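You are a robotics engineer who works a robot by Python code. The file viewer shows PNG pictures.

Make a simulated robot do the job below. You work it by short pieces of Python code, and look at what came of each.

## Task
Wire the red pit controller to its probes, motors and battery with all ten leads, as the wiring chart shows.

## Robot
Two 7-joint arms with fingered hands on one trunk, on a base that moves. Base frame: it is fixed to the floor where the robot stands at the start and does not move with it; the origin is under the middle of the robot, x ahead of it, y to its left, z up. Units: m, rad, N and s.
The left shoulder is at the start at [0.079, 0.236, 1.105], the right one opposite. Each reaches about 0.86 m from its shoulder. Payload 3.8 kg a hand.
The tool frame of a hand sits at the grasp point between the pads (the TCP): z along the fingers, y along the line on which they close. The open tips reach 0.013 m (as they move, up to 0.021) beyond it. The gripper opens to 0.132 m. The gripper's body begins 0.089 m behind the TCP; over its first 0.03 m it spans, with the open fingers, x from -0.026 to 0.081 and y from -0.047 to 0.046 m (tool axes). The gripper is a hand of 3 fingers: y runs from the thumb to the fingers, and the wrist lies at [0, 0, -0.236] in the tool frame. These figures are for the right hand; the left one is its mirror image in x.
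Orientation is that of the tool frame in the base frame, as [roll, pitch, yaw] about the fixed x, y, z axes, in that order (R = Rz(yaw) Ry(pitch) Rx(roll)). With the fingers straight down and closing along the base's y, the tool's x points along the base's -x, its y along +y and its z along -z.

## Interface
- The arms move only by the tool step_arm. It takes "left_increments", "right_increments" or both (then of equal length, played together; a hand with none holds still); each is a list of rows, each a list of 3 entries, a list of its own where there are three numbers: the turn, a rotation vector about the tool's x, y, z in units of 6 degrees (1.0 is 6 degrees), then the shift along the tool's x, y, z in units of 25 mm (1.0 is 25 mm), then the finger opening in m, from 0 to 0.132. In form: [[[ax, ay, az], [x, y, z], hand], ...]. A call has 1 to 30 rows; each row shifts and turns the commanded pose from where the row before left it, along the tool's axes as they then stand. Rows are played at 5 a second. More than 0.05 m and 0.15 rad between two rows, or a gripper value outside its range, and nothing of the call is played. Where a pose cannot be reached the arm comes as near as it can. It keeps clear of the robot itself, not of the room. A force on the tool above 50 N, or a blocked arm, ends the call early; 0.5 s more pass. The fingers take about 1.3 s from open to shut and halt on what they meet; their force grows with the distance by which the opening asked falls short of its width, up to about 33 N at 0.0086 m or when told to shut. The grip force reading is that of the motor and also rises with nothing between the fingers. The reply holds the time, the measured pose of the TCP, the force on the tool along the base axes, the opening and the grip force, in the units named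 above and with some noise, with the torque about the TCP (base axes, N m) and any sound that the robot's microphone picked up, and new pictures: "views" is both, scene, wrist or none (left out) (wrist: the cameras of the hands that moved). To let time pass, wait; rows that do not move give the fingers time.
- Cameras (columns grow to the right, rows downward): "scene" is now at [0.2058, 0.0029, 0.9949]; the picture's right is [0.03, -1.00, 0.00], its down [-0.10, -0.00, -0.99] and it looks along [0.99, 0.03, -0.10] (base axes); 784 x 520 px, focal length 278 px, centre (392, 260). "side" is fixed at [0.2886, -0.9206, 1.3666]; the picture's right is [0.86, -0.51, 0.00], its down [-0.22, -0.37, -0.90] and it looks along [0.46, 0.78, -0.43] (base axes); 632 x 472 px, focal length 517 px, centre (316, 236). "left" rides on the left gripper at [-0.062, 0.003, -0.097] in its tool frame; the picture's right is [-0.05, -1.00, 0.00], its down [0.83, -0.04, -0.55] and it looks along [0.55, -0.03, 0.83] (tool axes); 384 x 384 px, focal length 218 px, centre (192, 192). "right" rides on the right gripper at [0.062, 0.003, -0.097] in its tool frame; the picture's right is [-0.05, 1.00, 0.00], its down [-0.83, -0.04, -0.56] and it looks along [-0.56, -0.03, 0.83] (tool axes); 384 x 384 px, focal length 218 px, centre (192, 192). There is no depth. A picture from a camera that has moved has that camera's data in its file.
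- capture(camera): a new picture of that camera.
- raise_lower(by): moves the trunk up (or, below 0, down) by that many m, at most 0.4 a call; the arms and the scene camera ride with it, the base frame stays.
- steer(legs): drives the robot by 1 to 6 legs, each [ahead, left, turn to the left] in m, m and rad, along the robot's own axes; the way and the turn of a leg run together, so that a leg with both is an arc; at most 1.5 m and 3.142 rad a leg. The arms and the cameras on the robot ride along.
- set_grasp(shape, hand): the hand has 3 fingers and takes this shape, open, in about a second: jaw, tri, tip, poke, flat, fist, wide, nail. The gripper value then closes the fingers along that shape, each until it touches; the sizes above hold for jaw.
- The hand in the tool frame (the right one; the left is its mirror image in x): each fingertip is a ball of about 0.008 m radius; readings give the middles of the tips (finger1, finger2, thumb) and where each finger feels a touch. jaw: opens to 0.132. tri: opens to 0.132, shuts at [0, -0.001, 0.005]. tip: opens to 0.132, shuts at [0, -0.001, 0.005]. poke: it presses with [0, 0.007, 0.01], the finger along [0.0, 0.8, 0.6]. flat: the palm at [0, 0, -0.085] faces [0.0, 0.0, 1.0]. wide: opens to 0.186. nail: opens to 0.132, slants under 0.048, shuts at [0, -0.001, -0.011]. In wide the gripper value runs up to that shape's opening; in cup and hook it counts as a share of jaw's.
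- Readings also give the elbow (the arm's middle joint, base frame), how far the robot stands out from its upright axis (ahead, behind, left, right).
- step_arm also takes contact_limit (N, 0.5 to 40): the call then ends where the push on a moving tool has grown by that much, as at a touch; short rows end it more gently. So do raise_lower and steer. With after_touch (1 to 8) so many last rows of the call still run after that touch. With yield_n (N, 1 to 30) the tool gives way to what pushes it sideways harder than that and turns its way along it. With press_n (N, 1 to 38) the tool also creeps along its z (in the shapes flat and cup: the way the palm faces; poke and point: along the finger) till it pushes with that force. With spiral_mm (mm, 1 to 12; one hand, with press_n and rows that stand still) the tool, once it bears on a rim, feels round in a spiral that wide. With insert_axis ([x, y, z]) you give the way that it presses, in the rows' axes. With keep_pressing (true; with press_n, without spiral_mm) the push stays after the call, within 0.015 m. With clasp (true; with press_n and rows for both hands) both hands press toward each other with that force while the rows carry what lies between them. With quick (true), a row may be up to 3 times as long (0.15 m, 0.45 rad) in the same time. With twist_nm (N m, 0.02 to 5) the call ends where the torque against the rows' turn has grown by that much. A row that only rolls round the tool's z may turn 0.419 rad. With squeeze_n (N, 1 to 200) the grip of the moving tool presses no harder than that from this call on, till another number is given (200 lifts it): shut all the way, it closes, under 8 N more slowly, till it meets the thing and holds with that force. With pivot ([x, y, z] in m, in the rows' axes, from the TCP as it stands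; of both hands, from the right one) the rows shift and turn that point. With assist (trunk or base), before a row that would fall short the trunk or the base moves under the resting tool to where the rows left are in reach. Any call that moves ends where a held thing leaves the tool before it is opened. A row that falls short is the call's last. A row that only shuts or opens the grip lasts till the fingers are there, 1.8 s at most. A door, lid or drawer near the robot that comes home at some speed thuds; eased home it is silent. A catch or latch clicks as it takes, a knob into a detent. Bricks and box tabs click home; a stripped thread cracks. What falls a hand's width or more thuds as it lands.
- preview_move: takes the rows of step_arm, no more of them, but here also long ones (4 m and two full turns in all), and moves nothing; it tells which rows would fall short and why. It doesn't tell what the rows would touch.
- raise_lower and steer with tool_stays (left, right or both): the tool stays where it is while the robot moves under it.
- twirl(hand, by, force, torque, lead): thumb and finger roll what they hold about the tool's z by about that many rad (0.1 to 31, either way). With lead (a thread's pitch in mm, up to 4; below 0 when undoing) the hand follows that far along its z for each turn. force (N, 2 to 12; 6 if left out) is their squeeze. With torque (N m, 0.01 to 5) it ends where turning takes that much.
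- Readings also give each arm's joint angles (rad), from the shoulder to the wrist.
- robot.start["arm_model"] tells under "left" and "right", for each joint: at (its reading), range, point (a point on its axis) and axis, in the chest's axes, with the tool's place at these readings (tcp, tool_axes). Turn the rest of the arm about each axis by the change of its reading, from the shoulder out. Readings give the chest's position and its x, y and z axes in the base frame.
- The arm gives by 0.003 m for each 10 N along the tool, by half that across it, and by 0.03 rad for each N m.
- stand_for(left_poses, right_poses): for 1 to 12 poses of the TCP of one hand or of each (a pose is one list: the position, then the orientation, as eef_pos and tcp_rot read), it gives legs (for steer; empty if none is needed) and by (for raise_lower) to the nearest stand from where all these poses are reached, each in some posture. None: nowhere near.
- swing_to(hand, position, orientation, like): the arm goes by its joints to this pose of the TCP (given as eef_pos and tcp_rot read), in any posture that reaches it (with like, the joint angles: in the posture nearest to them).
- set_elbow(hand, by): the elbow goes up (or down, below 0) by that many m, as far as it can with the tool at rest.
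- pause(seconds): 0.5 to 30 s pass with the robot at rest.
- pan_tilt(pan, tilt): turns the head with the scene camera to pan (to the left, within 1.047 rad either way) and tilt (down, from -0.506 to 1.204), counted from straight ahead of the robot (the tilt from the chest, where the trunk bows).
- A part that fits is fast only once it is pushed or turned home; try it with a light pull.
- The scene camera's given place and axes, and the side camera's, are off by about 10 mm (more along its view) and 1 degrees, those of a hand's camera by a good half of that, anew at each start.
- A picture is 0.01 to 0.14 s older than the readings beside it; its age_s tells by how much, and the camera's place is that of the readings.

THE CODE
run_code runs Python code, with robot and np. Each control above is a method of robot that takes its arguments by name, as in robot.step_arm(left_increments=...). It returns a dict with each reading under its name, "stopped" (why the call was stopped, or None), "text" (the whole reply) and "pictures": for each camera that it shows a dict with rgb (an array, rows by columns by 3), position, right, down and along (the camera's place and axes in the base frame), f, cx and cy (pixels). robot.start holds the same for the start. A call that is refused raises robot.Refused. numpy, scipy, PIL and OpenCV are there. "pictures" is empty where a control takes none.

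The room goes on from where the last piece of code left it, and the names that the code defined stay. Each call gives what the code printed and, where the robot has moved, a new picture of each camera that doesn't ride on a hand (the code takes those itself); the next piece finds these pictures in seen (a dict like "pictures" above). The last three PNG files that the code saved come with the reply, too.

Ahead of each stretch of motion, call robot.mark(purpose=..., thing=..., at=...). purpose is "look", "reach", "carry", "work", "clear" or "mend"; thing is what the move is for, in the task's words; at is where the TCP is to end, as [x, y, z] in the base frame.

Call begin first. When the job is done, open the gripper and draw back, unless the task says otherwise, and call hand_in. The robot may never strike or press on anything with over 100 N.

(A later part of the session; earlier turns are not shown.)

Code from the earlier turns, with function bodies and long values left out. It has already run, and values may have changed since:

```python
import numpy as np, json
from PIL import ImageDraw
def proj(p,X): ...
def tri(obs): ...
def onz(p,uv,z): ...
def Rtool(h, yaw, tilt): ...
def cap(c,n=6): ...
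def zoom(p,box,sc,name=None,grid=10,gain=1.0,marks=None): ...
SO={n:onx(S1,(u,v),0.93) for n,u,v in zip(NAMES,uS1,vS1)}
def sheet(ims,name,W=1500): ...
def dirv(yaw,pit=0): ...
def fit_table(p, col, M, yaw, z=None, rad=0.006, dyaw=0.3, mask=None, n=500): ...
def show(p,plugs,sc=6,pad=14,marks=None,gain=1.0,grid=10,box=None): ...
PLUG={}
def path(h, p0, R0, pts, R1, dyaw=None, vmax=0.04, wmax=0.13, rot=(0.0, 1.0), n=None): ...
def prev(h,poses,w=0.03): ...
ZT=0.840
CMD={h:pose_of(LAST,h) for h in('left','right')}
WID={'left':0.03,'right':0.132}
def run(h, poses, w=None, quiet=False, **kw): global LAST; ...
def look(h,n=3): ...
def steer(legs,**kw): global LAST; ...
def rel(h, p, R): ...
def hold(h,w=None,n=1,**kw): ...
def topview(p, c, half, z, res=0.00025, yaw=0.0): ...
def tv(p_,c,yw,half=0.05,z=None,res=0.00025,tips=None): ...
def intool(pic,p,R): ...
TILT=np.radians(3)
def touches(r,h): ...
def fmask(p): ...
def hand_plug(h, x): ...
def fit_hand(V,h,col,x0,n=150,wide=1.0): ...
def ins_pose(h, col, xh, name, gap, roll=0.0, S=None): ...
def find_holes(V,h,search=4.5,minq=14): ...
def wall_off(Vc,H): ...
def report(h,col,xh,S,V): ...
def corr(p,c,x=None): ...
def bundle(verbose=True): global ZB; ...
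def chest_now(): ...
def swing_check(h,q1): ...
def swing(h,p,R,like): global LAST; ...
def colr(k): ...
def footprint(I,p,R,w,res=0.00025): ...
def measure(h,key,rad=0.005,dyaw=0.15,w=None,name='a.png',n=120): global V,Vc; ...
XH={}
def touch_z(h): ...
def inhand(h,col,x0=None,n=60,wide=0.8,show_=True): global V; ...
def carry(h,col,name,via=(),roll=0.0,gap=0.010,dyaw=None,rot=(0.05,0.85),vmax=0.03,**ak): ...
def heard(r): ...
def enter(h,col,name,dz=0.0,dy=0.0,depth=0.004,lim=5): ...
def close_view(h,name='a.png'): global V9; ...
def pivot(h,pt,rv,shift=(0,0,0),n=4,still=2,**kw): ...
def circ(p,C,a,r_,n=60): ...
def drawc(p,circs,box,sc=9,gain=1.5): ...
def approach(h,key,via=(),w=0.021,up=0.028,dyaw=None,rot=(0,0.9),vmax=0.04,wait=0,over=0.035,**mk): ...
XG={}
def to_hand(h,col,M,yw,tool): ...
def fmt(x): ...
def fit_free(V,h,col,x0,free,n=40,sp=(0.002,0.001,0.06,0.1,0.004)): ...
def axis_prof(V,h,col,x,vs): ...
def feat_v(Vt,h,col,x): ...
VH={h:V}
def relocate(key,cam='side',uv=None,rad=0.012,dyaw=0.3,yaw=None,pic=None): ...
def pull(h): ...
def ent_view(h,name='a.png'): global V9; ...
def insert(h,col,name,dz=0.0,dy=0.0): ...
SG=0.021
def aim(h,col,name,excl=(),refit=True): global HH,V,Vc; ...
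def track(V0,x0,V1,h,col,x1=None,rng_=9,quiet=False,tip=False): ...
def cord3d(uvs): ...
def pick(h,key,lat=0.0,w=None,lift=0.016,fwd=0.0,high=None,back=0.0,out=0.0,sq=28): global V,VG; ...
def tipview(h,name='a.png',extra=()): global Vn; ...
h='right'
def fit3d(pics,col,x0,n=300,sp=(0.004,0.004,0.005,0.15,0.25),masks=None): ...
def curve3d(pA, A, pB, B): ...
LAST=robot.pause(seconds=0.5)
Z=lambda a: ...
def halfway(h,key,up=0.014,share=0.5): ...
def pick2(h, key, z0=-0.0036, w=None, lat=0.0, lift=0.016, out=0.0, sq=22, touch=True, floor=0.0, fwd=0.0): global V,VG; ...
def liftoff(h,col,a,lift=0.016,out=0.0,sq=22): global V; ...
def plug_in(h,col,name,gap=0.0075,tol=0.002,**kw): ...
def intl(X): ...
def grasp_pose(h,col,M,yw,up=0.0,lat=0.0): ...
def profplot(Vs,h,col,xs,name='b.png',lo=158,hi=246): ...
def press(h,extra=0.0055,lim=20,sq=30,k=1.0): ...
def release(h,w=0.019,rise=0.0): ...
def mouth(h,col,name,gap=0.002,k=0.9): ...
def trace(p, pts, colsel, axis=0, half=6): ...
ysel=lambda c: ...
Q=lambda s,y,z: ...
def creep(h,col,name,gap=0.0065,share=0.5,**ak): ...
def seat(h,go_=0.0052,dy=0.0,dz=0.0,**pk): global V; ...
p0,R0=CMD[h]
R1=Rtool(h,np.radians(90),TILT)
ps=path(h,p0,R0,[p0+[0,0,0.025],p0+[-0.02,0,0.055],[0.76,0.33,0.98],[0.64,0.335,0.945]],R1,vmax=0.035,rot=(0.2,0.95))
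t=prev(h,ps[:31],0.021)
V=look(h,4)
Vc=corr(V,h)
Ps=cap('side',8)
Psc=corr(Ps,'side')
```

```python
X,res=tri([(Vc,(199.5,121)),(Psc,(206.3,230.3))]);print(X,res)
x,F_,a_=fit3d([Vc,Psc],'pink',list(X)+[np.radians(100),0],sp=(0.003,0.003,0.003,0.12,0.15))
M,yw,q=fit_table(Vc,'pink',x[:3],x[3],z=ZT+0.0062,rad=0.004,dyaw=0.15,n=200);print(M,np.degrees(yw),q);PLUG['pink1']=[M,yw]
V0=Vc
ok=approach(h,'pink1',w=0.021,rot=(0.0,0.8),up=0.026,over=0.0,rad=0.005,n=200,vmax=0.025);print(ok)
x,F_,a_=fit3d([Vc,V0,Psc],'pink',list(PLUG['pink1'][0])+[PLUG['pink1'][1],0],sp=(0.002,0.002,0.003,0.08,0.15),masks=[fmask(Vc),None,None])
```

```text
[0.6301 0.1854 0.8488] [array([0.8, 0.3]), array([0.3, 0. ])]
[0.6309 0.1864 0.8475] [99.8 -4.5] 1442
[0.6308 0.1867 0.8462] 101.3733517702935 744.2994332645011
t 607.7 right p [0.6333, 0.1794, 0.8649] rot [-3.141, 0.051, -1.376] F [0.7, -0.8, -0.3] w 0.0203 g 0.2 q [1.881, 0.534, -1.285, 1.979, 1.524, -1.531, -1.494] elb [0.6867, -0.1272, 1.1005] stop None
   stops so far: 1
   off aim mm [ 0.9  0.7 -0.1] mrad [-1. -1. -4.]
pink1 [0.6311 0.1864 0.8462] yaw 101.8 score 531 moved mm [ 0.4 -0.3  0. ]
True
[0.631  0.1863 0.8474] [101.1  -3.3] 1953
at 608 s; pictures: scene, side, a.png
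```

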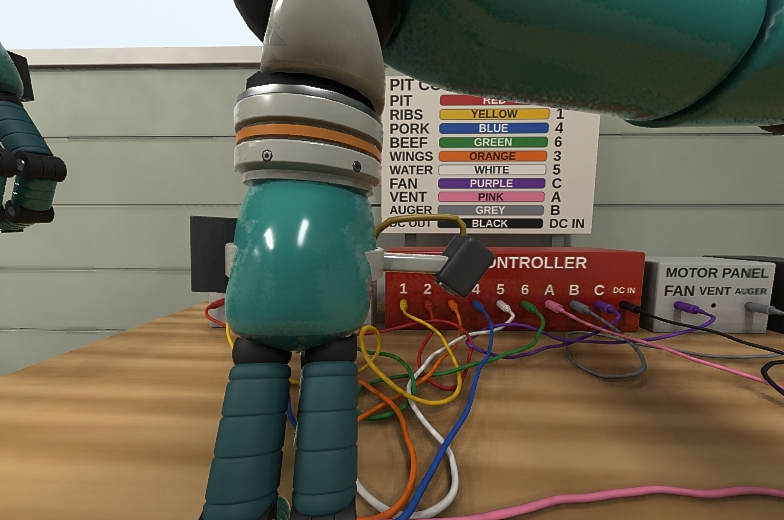

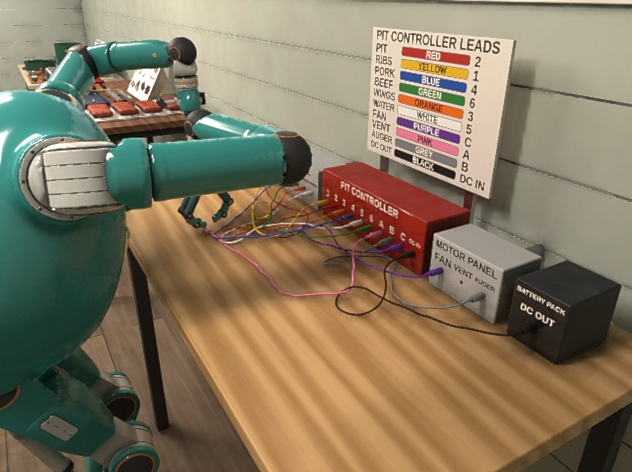

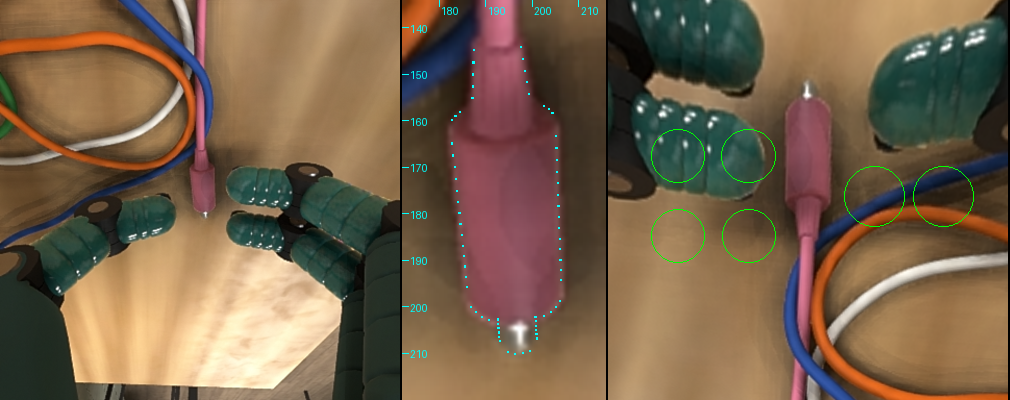

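```python
M3=x[:3].copy();yw=x[3];pt=x[4];a3=np.array([np.cos(yw)*np.cos(pt),np.sin(yw)*np.cos(pt),np.sin(pt)])
R=Rtool(h,yw,np.radians(-2));g=M3+a3*(0.0128-0.022);g[2]=0.8445;p,R=rel(h,g,R);p0,R0=CMD[h]
run(h,path(h,p0,R0,[p+[0,0,0.008],p],R,vmax=0.01,rot=(0,0.5)),0.021,quiet=True)
V=look(h,3);Vc=corr(V,h);x,F_,a_=fit3d([Vc,V0,Psc],'pink',x,n=80,sp=(0.0015,0.0015,0.002,0.05,0.1),masks=[fmask(Vc),None,None])
g=x[:3]+a_*(0.0128-0.022);d=g-np.array(LAST[h+'_eef_pos']);print('off',(d*1000).round(1),LAST[h+'_wrist_force']);d[2]=0
if np.linalg.norm(d)<0.004:
    if np.linalg.norm(d)<0.0008: d*=0
    p0,R0=CMD[h];run(h,[(p0,R0)]+[(p0+d,R0)]*5,0.021,press_n=2.5,quiet=True);print('touch',LAST[h+'_eef_pos'],LAST[h+'_wrist_force'],LAST.get(h+'_touch'))
    rise=float(np.clip(0.8415-LAST[h+'_eef_pos'][2],0.0,0.003))+0.0008;p0,R0=CMD[h];print(rise)
    run(h,[(p0,R0)]+[(p0+[0,0,rise],R0)]*5,[0.021]+[0.0]*4,squeeze_n=5)
    VG=look(h,3);pm,Rm=VG['tool'];Fl=Rm.T@(F_-pm);al=Rm.T@a_;z0=Fl[2]-al[2]*Fl[0]/al[0];x0=np.array([-Fl[0],-0.001,-0.02,-np.arcsin(al[2]),z0]);print(fmt(x0))
    XG[h],Vt,q=fit_free(VG,h,'pink',x0,(0,1,2),300,(0.003,0.0015,0.1,0,0));print(fmt(XG[h]),q)
    sheet([zoom(VG,(100,100,290,290),3,grid=10),show(Vt,[('pink',*hand_plug(h,XG[h]))],5,pad=20)],'a.png')
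```

```text
[0.6307 0.1859 0.8482] [101.1  -3.3] 1948
off [-0.1  0.4  3.5] [1.2, -0.1, 0.0]
touch [0.6316, 0.1762, 0.8399] [0.7, -0.2, 0.3] None
0.0024000000000000458
t 612.1 right p [0.6331, 0.1761, 0.8435] rot [-3.139, -0.034, -1.376] F [-0.39, 0.0, 1.05] w 0.0037 g 4.7 q [1.883, 0.478, -1.342, 1.936, 1.497, -1.566, -1.48] elb [0.6867, -0.1104, 1.0956] stop None
   right_touch: [[0.0074, 0.0017, -0.0027], [-0.0089, 0.0051, -0.0048], [-0.0052, -0.0064, -0.0039]]
   stops so far: 1
   off aim mm [ 1.5 -0.1  1.2] mrad [-2. -2.  2.]
s 22.7 y -1.0 yaw -1.1 pitch -1.3 z0 -5.3
s 21.8 y -1.4 yaw -1.2 pitch -1.3 z0 -5.3 287.68107123687736
at 612 s; pictures: scene, side, a.png
```

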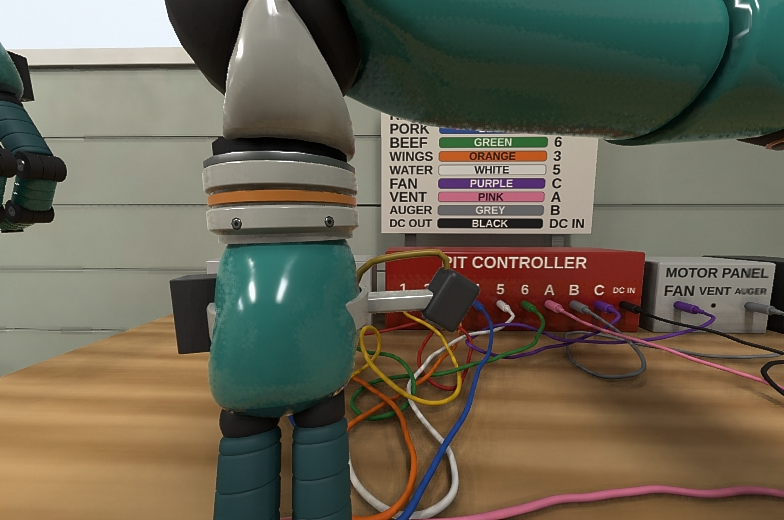

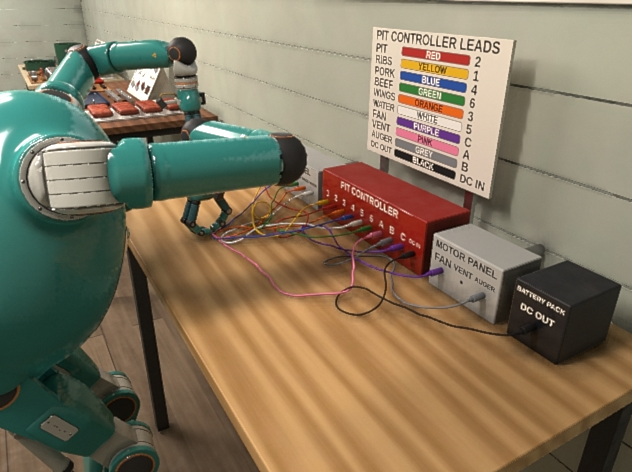

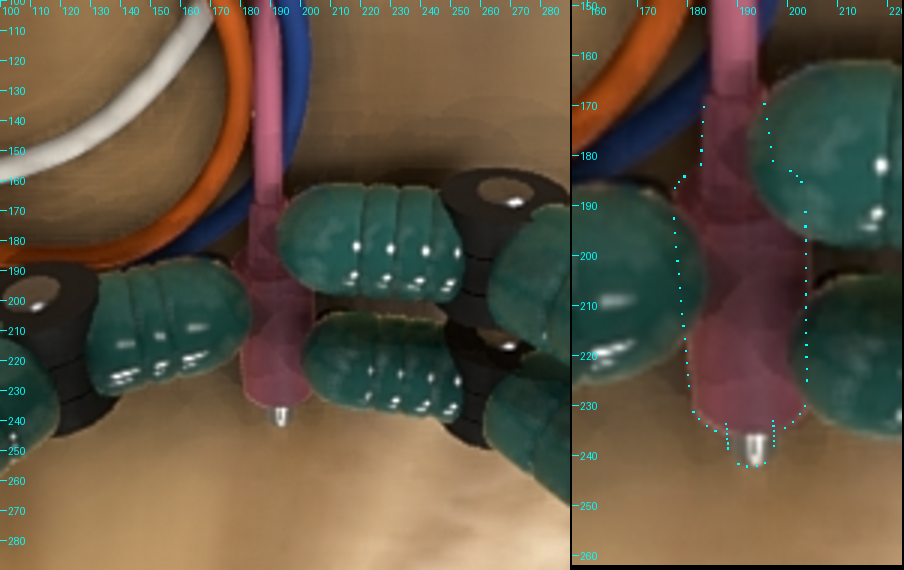

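```python
x0=XG[h].copy();x0[4]=-0.0043;x0[0]+=0.001;XG[h],Vt,q=fit_free(VG,h,'pink',x0,(0,1,2),40,(0.001,0.001,0.04,0,0));print(fmt(XG[h]),q)
print(liftoff(h,'pink',dirv(yw),lift=0.016,sq=26))
```

```text
s 22.8 y -1.5 yaw -0.6 pitch -1.3 z0 -4.3 286.32943948511496
lifted 0.0019 25.6 [[0.0076, 0.002, -0.003], [-0.0089, 0.0047, -0.0031], [-0.0029, -0.0082, -0.0013]] None
edges moved px [-0.6 -0.3] match [0.73 0.96] -> s 22.8 y -1.9 yaw -0.5 pitch -1.2 z0 -4.0
True
at 614 s; pictures: scene, side, b.png
```

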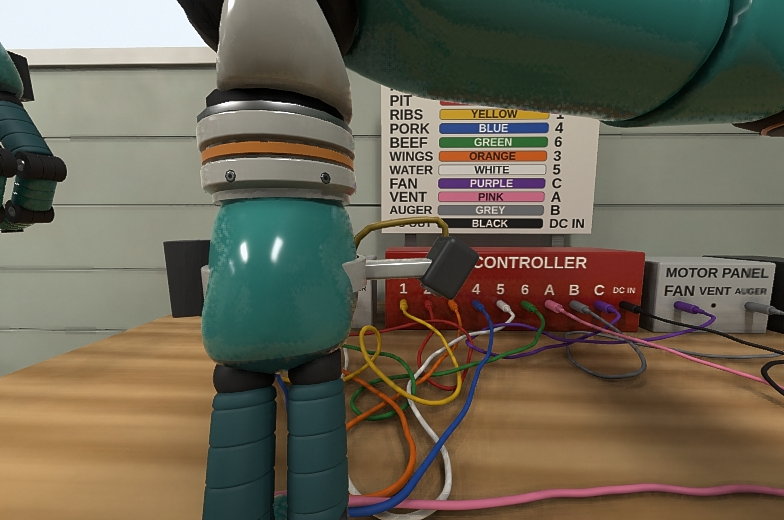

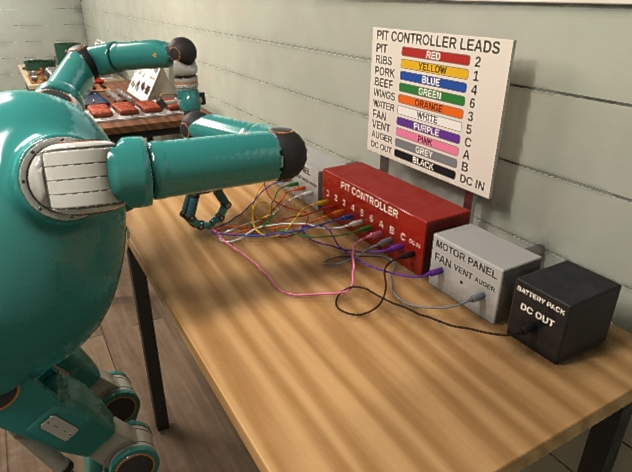

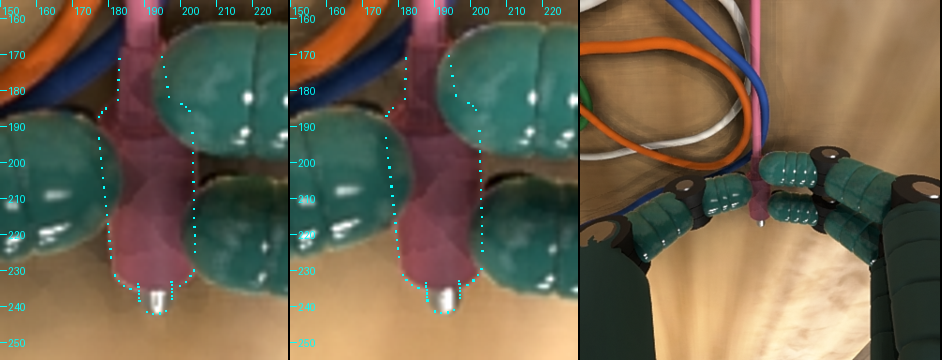

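```python
p0,R0=CMD[h];R1=Rtool(h,np.radians(-30),0.0)
ps=path(h,p0,R0,[p0+[0.0,0.01,0.08],[0.66,0.16,1.09],[0.72,0.0,1.10],[0.77,-0.13,1.02]],R1,vmax=0.022,rot=(0.2,0.95),wmax=0.14)
t=prev(h,ps[:31],0.0);print(len(ps),t[:200])
if t.startswith('every'):
    robot.mark(purpose="carry",thing="pink lead's plug, to socket VENT",at=[0.892,-0.34,0.88])
    run(h,ps,0.0)
Ps=cap('side',4);Vx=look(h);x,Vt=track(VH[h],XH[h],Vx,h,'pink',rng_=6);sheet([zoom(Ps,(190,160,470,340),3.5,grid=20,gain=1.1),zoom(Vx,(0,0,384,384),490/384,grid=0)],'a.png')
```

```text
29 every row is in reach
right fingertips at the last pose, as now bent (base frame): [[0.766, -0.116, 1.032], [0.788, -0.126, 1.032], [0.766, -0.14, 1.032]]
t 616.6 right p [0.6508, 0.1684, 1.0291] rot [3.141, -0.032, -1.637] F [0.5, 0.3, 0.1] w 0.0 g 25.9 q [2.213, 0.597, -1.147, 1.798, 1.906, -1.742, -1.342] elb [0.6742, -0.1192, 1.213] stop stopped in row 11 (right hand): the held thing left the tool; the commanded pose is now the measured one
   heard: thud
   stops so far: 1
   stopped in row 11 (right hand): the held thing left the tool; the commanded pose is now the measured one
   off aim mm [-119.2  298.4    9.1] mrad [ -17.   34. 2028.]
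edges moved px [1.9 3.4] match [0.26 0.91] -> s 22.8 y -3.4 yaw 9.2 pitch -1.6 z0 -6.6
at 622 s; pictures: scene, side, a.png
```

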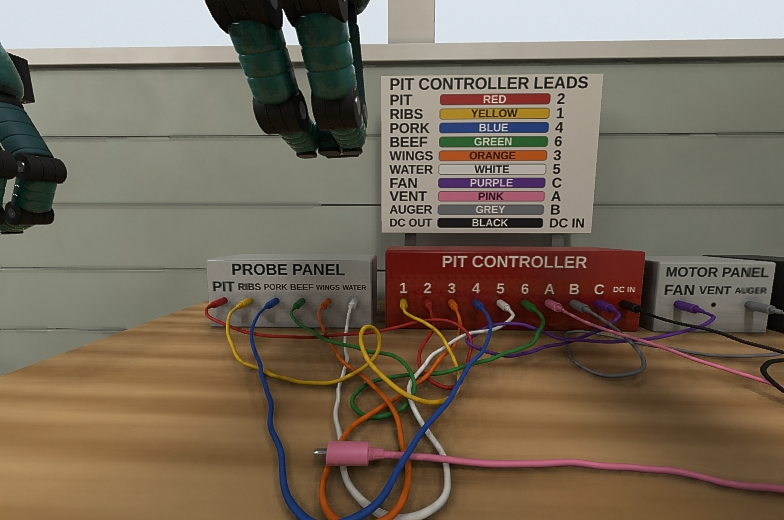

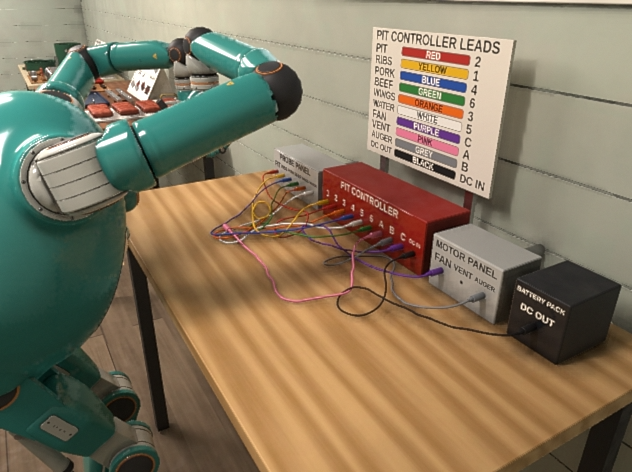

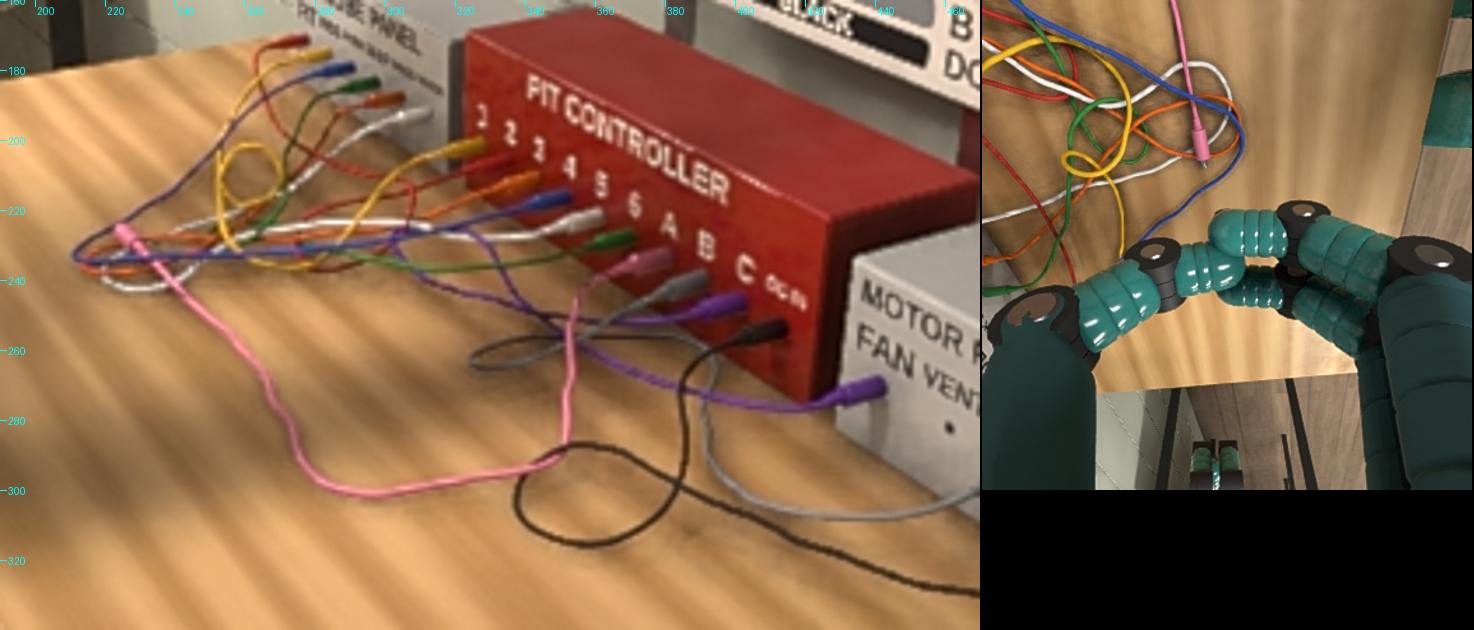

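```python
h='right'
Ps=cap('scene',8);Pc=cap('side',8);V=look(h,8)
Psc=corr(Ps,'scene');Pcc=corr(Pc,'side');Vc=corr(V,h)
print(LAST['right_eef_pos'],LAST['right_tcp_rot'],CMD[h][0],WID)
X,res=tri([(Psc,(348,454)),(Pcc,(225,227)),(Vc,(172,114))]);print(X,res)
sheet([zoom(Ps,(308,424,388,484),6),zoom(Pc,(195,202,255,252),7),zoom(V,(132,74,212,164),5)],'a.png')
zoom(V,(0,0,384,384),2.4,'b.png',grid=20)
zoom(Ps,(200,330,720,520),2.8,'c.png',grid=20)
```

```text
[0.6508, 0.1684, 1.0291] [3.141, -0.032, -1.637] [0.6508 0.1684 1.0291] {'left': 0.018, 'right': 0.0}
[0.672  0.1663 0.8555] [array([-2.2, -1.2]), array([0.9, 0. ]), array([ 1.8, -0.9])]
at 638 s; pictures: a.png, b.png, c.png
```

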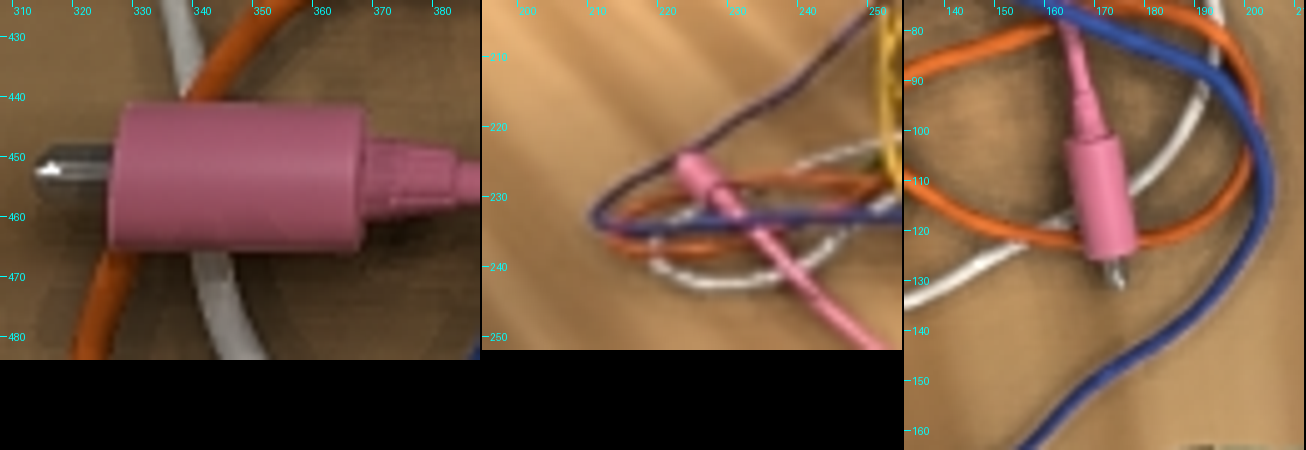

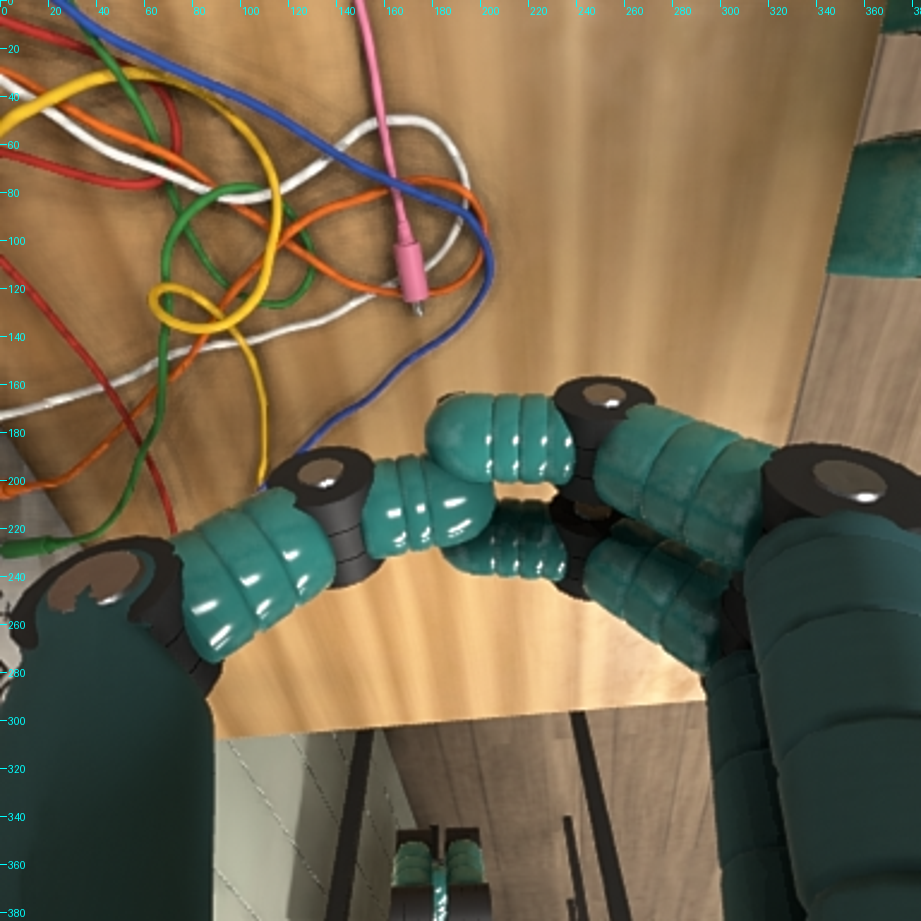

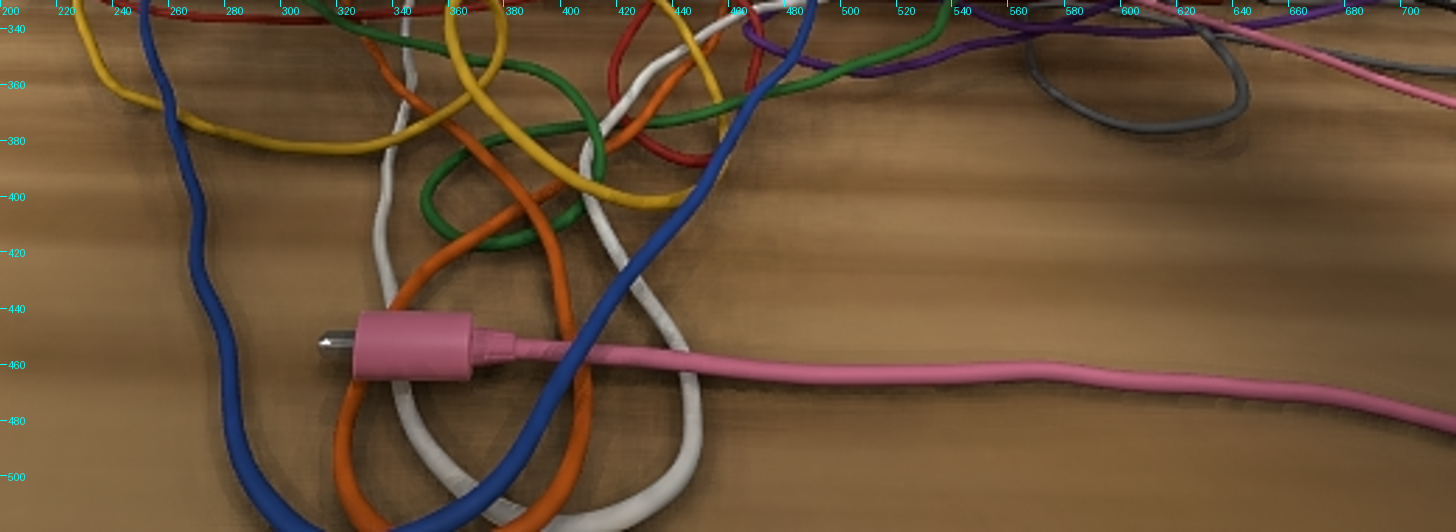

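```python
x,F,a=fit3d([Vc,Psc,Pcc],'pink',[0.672,0.166,0.8555,np.radians(92),0.0],n=400)
print(F,a)
sheet([show(p,[('pink',F,a)],-480,14) for p in (Vc,Psc,Pcc)],'a.png')
for nm,obs in dict(blue_over_pink=[(Psc,(404,455)),(Vc,(163.5,77))],orange_white=[(Psc,(340,442)),(Vc,(160,119))]).items():
    print(nm,tri(obs))
print(SG, Psc['position'],Vc['position'])
```

```text
[0.6747 0.1654 0.8529] [90.6 -0.3] 2203
[0.6745 0.1782 0.8528] [-0.0111  0.9999 -0.0053]
blue_over_pink (array([0.6776, 0.1289, 0.85  ]), [array([1.1, 0.2]), array([0.1, 0.7])])
orange_white (array([0.6908, 0.1734, 0.8472]), [array([1. , 0.2]), array([0.1, 0.6])])
0.021 [0.5118 0.1335 0.9949] [0.6451 0.1133 1.1222]
at 638 s; pictures: a.png
```

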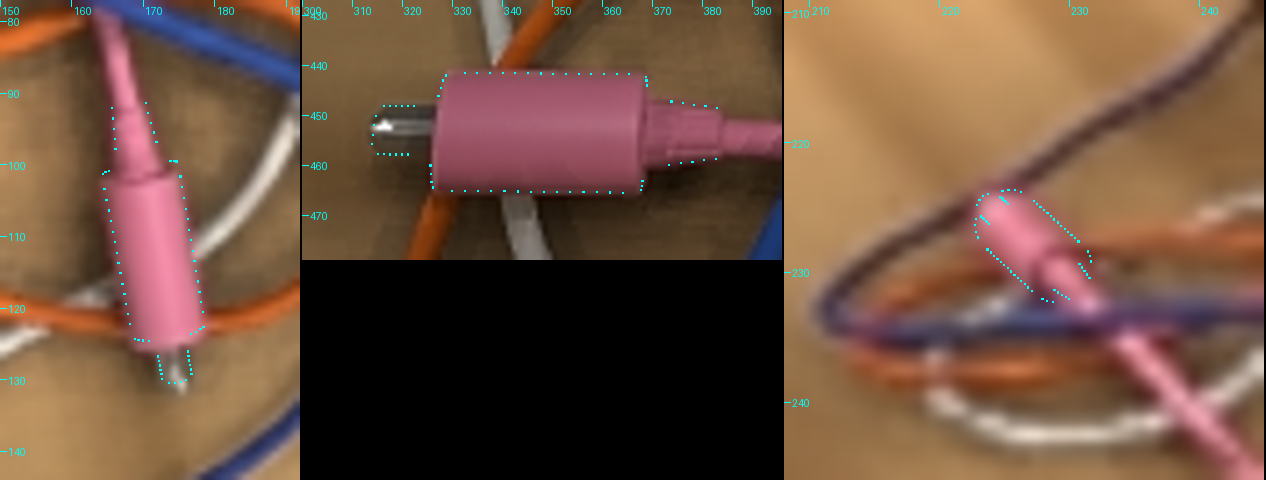

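```python
PINK=(x.copy(),F.copy(),a.copy())
zoom(V,(100,30,230,190),6,'a.png',grid=10)
zoom(Pc,(195,185,330,275),8,'b.png',grid=10)
tv=topview(Vc,np.array([0.70,0.16]),0.12,0.847,res=0.0003,yaw=0.0);d=ImageDraw.Draw(tv)
for X_ in np.arange(0.60,0.81,0.02):
    for Y_ in np.arange(0.06,0.27,0.02):
        u,v=tv.info['map']([X_,Y_]);d.ellipse([u-1,v-1,u+1,v+1],fill=(0,255,255))
    u,v=tv.info['map']([X_,0.275]);d.text((u,v),'%.2f'%X_,fill=(0,255,255))
for Y_ in np.arange(0.06,0.27,0.02):
    u,v=tv.info['map']([0.59,Y_]);d.text((u,v),'%.2f'%Y_,fill=(0,255,255))
tv.save('c.png')
print({k:v.round(3) for k,v in SO.items()})
```

```text
{'PIT': array([0.931, 0.406, 0.885]), 'RIBS': array([0.931, 0.366, 0.885]), 'PORK': array([0.931, 0.325, 0.885]), 'BEEF': array([0.931, 0.284, 0.885]), 'WINGS': array([0.931, 0.243, 0.885]), 'WATER': array([0.932, 0.202, 0.885]), '1': array([0.932, 0.126, 0.885]), '2': array([0.932, 0.089, 0.885]), '3': array([0.932, 0.052, 0.885]), '4': array([0.932, 0.015, 0.885]), '5': array([ 0.932, -0.022,  0.885]), '6': array([ 0.933, -0.059,  0.885]), 'A': array([ 0.933, -0.096,  0.885]), 'B': array([ 0.933, -0.133,  0.885]), 'C': array([ 0.933, -0.17 ,  0.885]), 'DCIN': array([ 0.933, -0.207,  0.885]), 'FAN': array([ 0.933, -0.288,  0.885]), 'VENT': array([ 0.933, -0.34 ,  0.885]), 'AUGER': array([ 0.934, -0.392,  0.885]), 'DCOUT': array([ 0.934, -0.5  ,  0.885])}
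at 638 s; pictures: a.png, b.png, c.png
```

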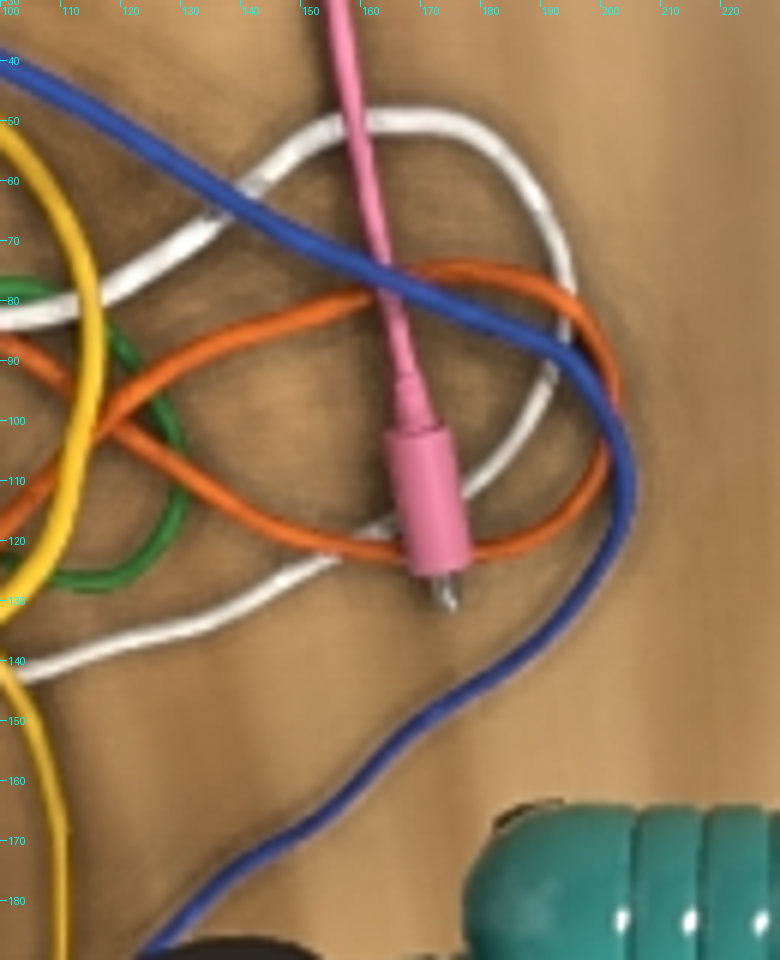

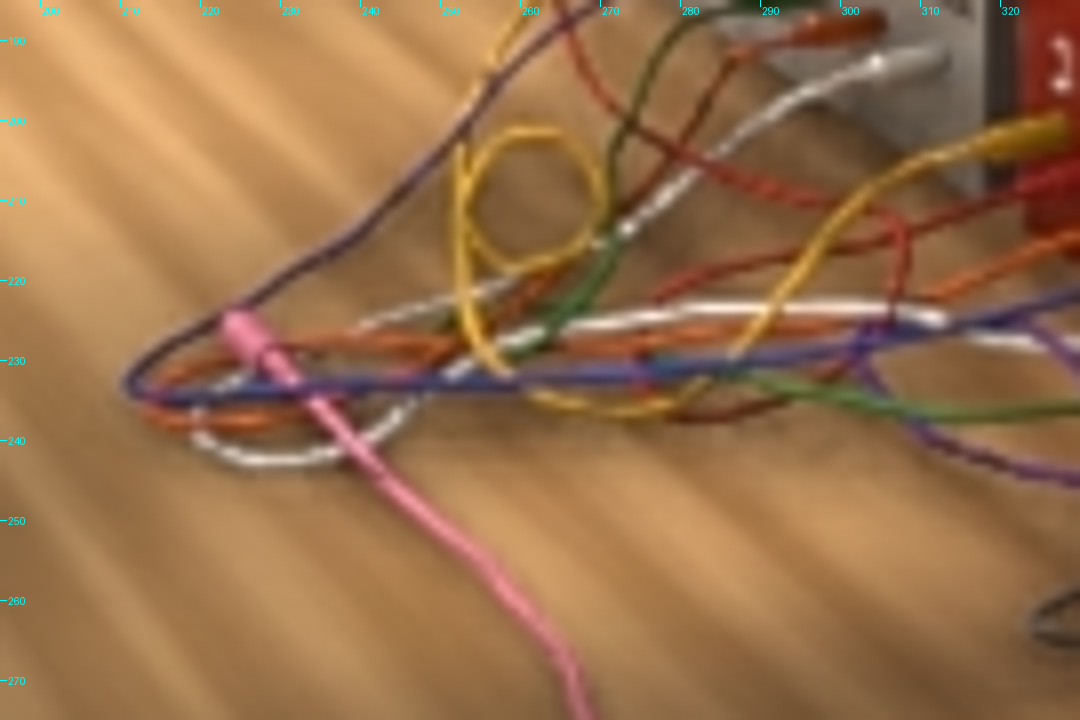

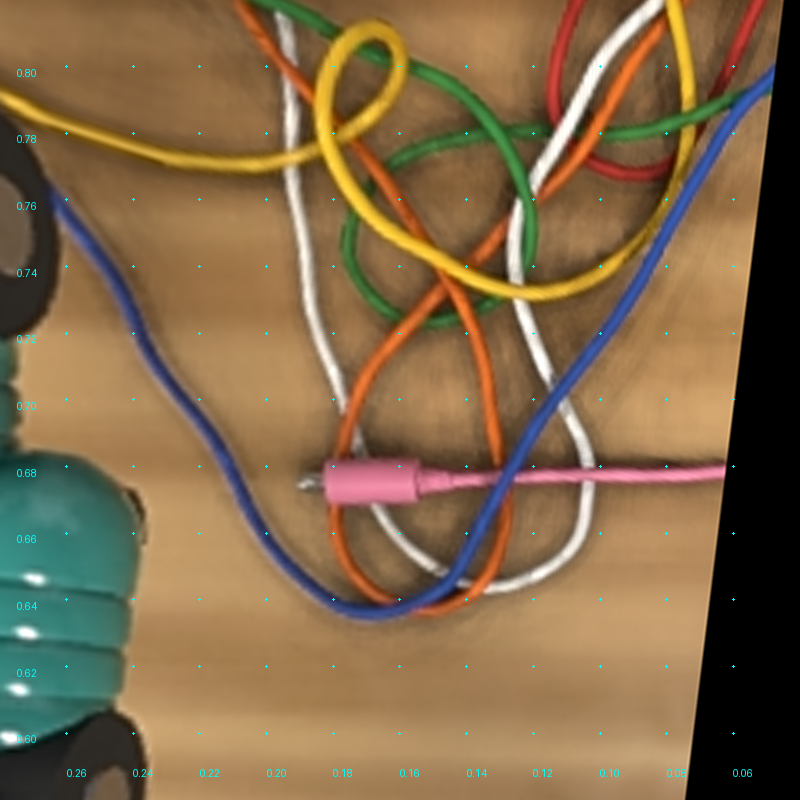

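```python
def trace(p,pts,colf,n=6,w=4.0):
    # refine a polyline across its way on a colour score
    P=np.array(pts,float);out=[]
    from scipy.ndimage import map_coordinates
    S=colf(np.asarray(p['rgb'],float))
    for i,q in enumerate(P):
        t=P[min(i+1,len(P)-1)]-P[max(i-1,0)];t/=np.linalg.norm(t);nn=np.array([-t[1],t[0]]);s=np.linspace(-w,w,41);Q=q+s[:,None]*nn
        g=map_coordinates(S,[Q[:,1]-0.5,Q[:,0]-0.5],order=1);g=np.clip(g-0.5*(g.max()+g.min()),0,None);out.append(q+nn*(g@s)/max(g.sum(),1e-9))
    return np.array(out)
bl=lambda I:I[...,2]-I[...,0]
A=trace(V,[(60,19),(80,29),(100,40),(115,48),(128,56),(140,64),(152,71),(164,77),(175,81),(186,85),(195,89),(201,98),(204,110),(201,122),(194,133),(184,142),(172,150),(160,160),(148,169)],bl)
B=trace(Pc,[(320,224),(300,228),(285,230),(270,231.5),(255,232.5),(240,233),(228,233.5),(218,234.5),(213,234.3),(211,232.6),(213,230),(218,226.5),(224,223.5),(232,218),(240,213.5),(247,207)],bl,w=2.0)
print('right x side');Cb=curve3d(Vc,A,Pcc,B)
Bs=trace(Ps,[(487,335),(470,365),(452,395),(436,413),(420,434),(404,456),(394,474),(382,495),(368,507),(352,517)],bl,w=6)
print('right x scene');Cb2=curve3d(Vc,A[:11],Psc,Bs)
Bs2=trace(Ps,[(308,517),(292,503),(283,480),(280,455),(272,430),(268,400)],bl,w=6)
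print('right x scene left');Cb3=curve3d(Vc,A[13:],Psc,Bs2)
```

```text
right x side
[58.7364 21.5272] [0.7652 0.0697 0.8618] 0.03
[78.8383 31.2128] [0.7499 0.0789 0.8603] 0.1
[99.7707 40.4223] [0.7328 0.0884 0.8591] 0.15
[114.8573  48.2497] [0.7204 0.0964 0.8576] 0.01
[127.735  56.414] [0.7098 0.1048 0.8563] 0.14
[139.8977  64.1636] [0.6993 0.113  0.8551] 0.05
[152.0758  70.86  ] [0.681  0.1195 0.898 ] 0.04
[164.2779  76.3609] [0.6718 0.1255 0.891 ] 0.09
[174.9937  81.0174] [0.663  0.1311 0.8839] 0.07
[185.9132  85.217 ] [0.6532 0.1368 0.8769] 0.08
[194.4352  89.6517] [0.6451 0.1427 0.8704] 0.05
[200.1843  98.3496] [0.6398 0.1532 0.8616] 0.03
[204.2209 110.    ] [0.6361 0.1687 0.8483] 0.33
[201.2985 122.1298] [0.6409 0.1843 0.8408] 0.42
[193.8559 132.8775] [0.6519 0.1969 0.84  ] 0.06
[183.7496 141.676 ] [0.6666 0.207  0.84  ] 0.07
[171.6394 149.5193] [0.6841 0.2151 0.8418] 0.06
[160.1663 160.21  ] [0.7027 0.2288 0.8408] 0.05
[148.4516 169.6022] [0.7219 0.2406 0.8413] 0.07
right x scene
[58.7364 21.5272] [0.7655 0.0696 0.8611] 0.08
[78.8383 31.2128] [0.7506 0.0787 0.8586] 0.09
[99.7707 40.4223] [0.7334 0.0882 0.8571] 0.16
[114.8573  48.2497] [0.7203 0.0964 0.8578] 0.16
[127.735  56.414] [0.7099 0.1047 0.8556] 0.06
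[139.8977  64.1636] [0.6995 0.113  0.8541] 0.11
[152.0758  70.86  ] [0.6883 0.1208 0.8526] 0.16
[164.2779  76.3609] [0.6763 0.1276 0.8521] 0.12
[174.9937  81.0174] [0.6655 0.1336 0.8505] 0.15
[185.9132  85.217 ] [0.6541 0.1393 0.85  ] 0.11
[194.4352  89.6517] [0.6451 0.145  0.8505] 0.11
right x scene left
[201.2985 122.1298] [0.641  0.1828 0.8468] 0.15
[193.8559 132.8775] [0.6517 0.195  0.8465] 0.05
[183.7496 141.676 ] [0.666  0.2044 0.8478] 0.14
[171.6394 149.5193] [0.6836 0.2136 0.8458] 0.11
[160.1663 160.21  ] [0.7018 0.227  0.845 ] 0.08
[148.4516 169.6022] [0.7194 0.2364 0.8505] 0.12
at 638 s; pictures: none, as the robot has not moved
```

```python
BS=np.array([0.716,0.0998,0.857]);yb=np.radians(141.4)
Rb=Rtool(h,yb,0.0);p0,R0=CMD[h]
ps1=path(h,p0,R0,[BS+[-0.012,0.012,0.085],BS+[0,0,0.03]],Rb,vmax=0.03,rot=(0,0.8))
ps2=path(h,*ps1[-1],[np.r_[BS[:2],0.8415]],Rb,vmax=0.012)
Re=Rtool(h,np.radians(92),0.0)
ps3=path(h,*ps2[-1],[np.r_[BS[:2],0.885],[0.665,0.16,0.905],[0.658,0.26,0.895],[0.66,0.272,0.85]],Re,vmax=0.025,rot=(0.2,0.9))
print(len(ps1),len(ps2),len(ps3));print(prev(h,(ps1+ps2[1:])[:31],0.01))
print(prev(h,[ps1[0],ps1[-1]]+ps3[:25],0.01))
# yellow and white near the thumb
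ye=lambda I:I[...,0]+I[...,1]-2*I[...,2]
for nm,obs in dict(yel1=[(Vc,(115,88)),(Psc,(408,396))],wh=[(Vc,(120,76)),(Psc,(419,416))]).items(): print(nm,tri(obs))
```

```text
12 7 14
every row is in reach
right fingertips at the last pose, as now bent (base frame): [[0.724, 0.091, 0.852], [0.705, 0.105, 0.852], [0.717, 0.102, 0.854]]
every row is in reach
right fingertips at the last pose, as now bent (base frame): [[0.659, 0.26, 0.861], [0.657, 0.284, 0.861], [0.663, 0.272, 0.863]]
yel1 (array([0.731 , 0.1286, 0.8577]), [array([-0.5, -3.2]), array([-3.8, -0.7])])
wh (array([0.7264, 0.119 , 0.8431]), [array([-0.3, -2.6]), array([-3.2, -0.5])])
at 641 s; pictures: scene, side
```

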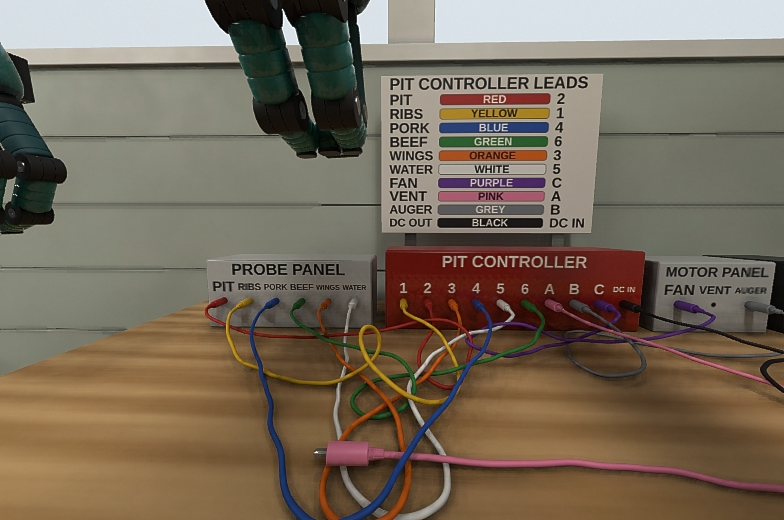

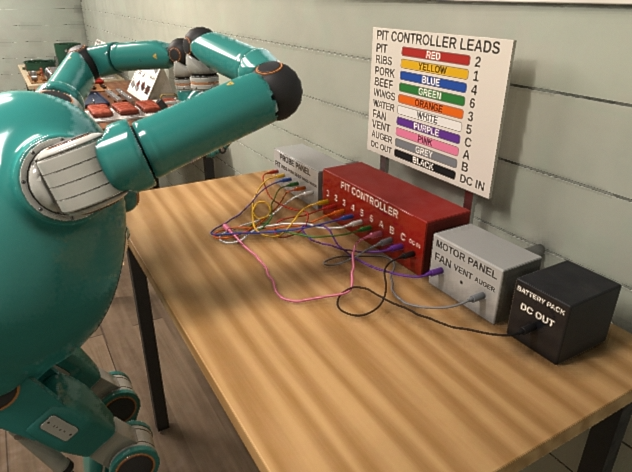

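```python
robot.mark(purpose="mend",thing="blue lead, lying over the fallen pink plug's cord",at=[float(BS[0]),float(BS[1]),0.8415])
ps1=path(h,*CMD[h],[BS+[-0.012,0.012,0.085],BS+[0,0,0.018]],Rb,vmax=0.03,rot=(0,0.8))
run(h,ps1+[ps1[-1]],0.010,squeeze_n=4)
V=look(h,3);Vc=corr(V,h);Ps=cap('scene',3);Psc=corr(Ps,'scene')
pm,Rm=V['tool'];dn=np.r_[pm[:2],0.857]
mk=[tuple(proj(Vc,dn))+((255,255,0),)]+[tuple(proj(Vc,q)) for q in Cb2[2:8]]+[tuple(proj(Vc,dn+Rm@np.array(o)))+((255,0,0),) for o in([0,-0.013,0],[0.012,0.013,0],[-0.012,0.013,0])]
sheet([zoom(V,(100,90,290,280),4,marks=mk,grid=20),zoom(Ps,(330,290,510,470),4,grid=20)],'a.png')
print([l for l in LAST['text'].split('\n') if 'tip' in l])
```

```text
t 644.5 right p [0.7166, 0.0986, 0.8744] rot [3.139, -0.001, -0.671] F [0.0, 0.3, 0.4] w 0.0088 g 0.0 q [1.831, 0.745, -1.23, 1.887, 1.553, -1.604, -2.508] elb [0.6776, -0.1937, 1.0992] stop None
   stops so far: 1
   off aim mm [ 0.6 -1.2 -0.6] mrad [-3.  1.  3.]
['left_fingertips: [[-0.0125, 0.0174, -0.0105], [0.012, 0.0173, -0.0113], [0.0002, -0.0183, -0.0118]]', 'right_fingertips: [[0.0115, 0.0137, -0.0111], [-0.0119, 0.0128, -0.0108], [-0.0001, -0.0137, -0.0118]]']
at 645 s; pictures: scene, side, a.png
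```

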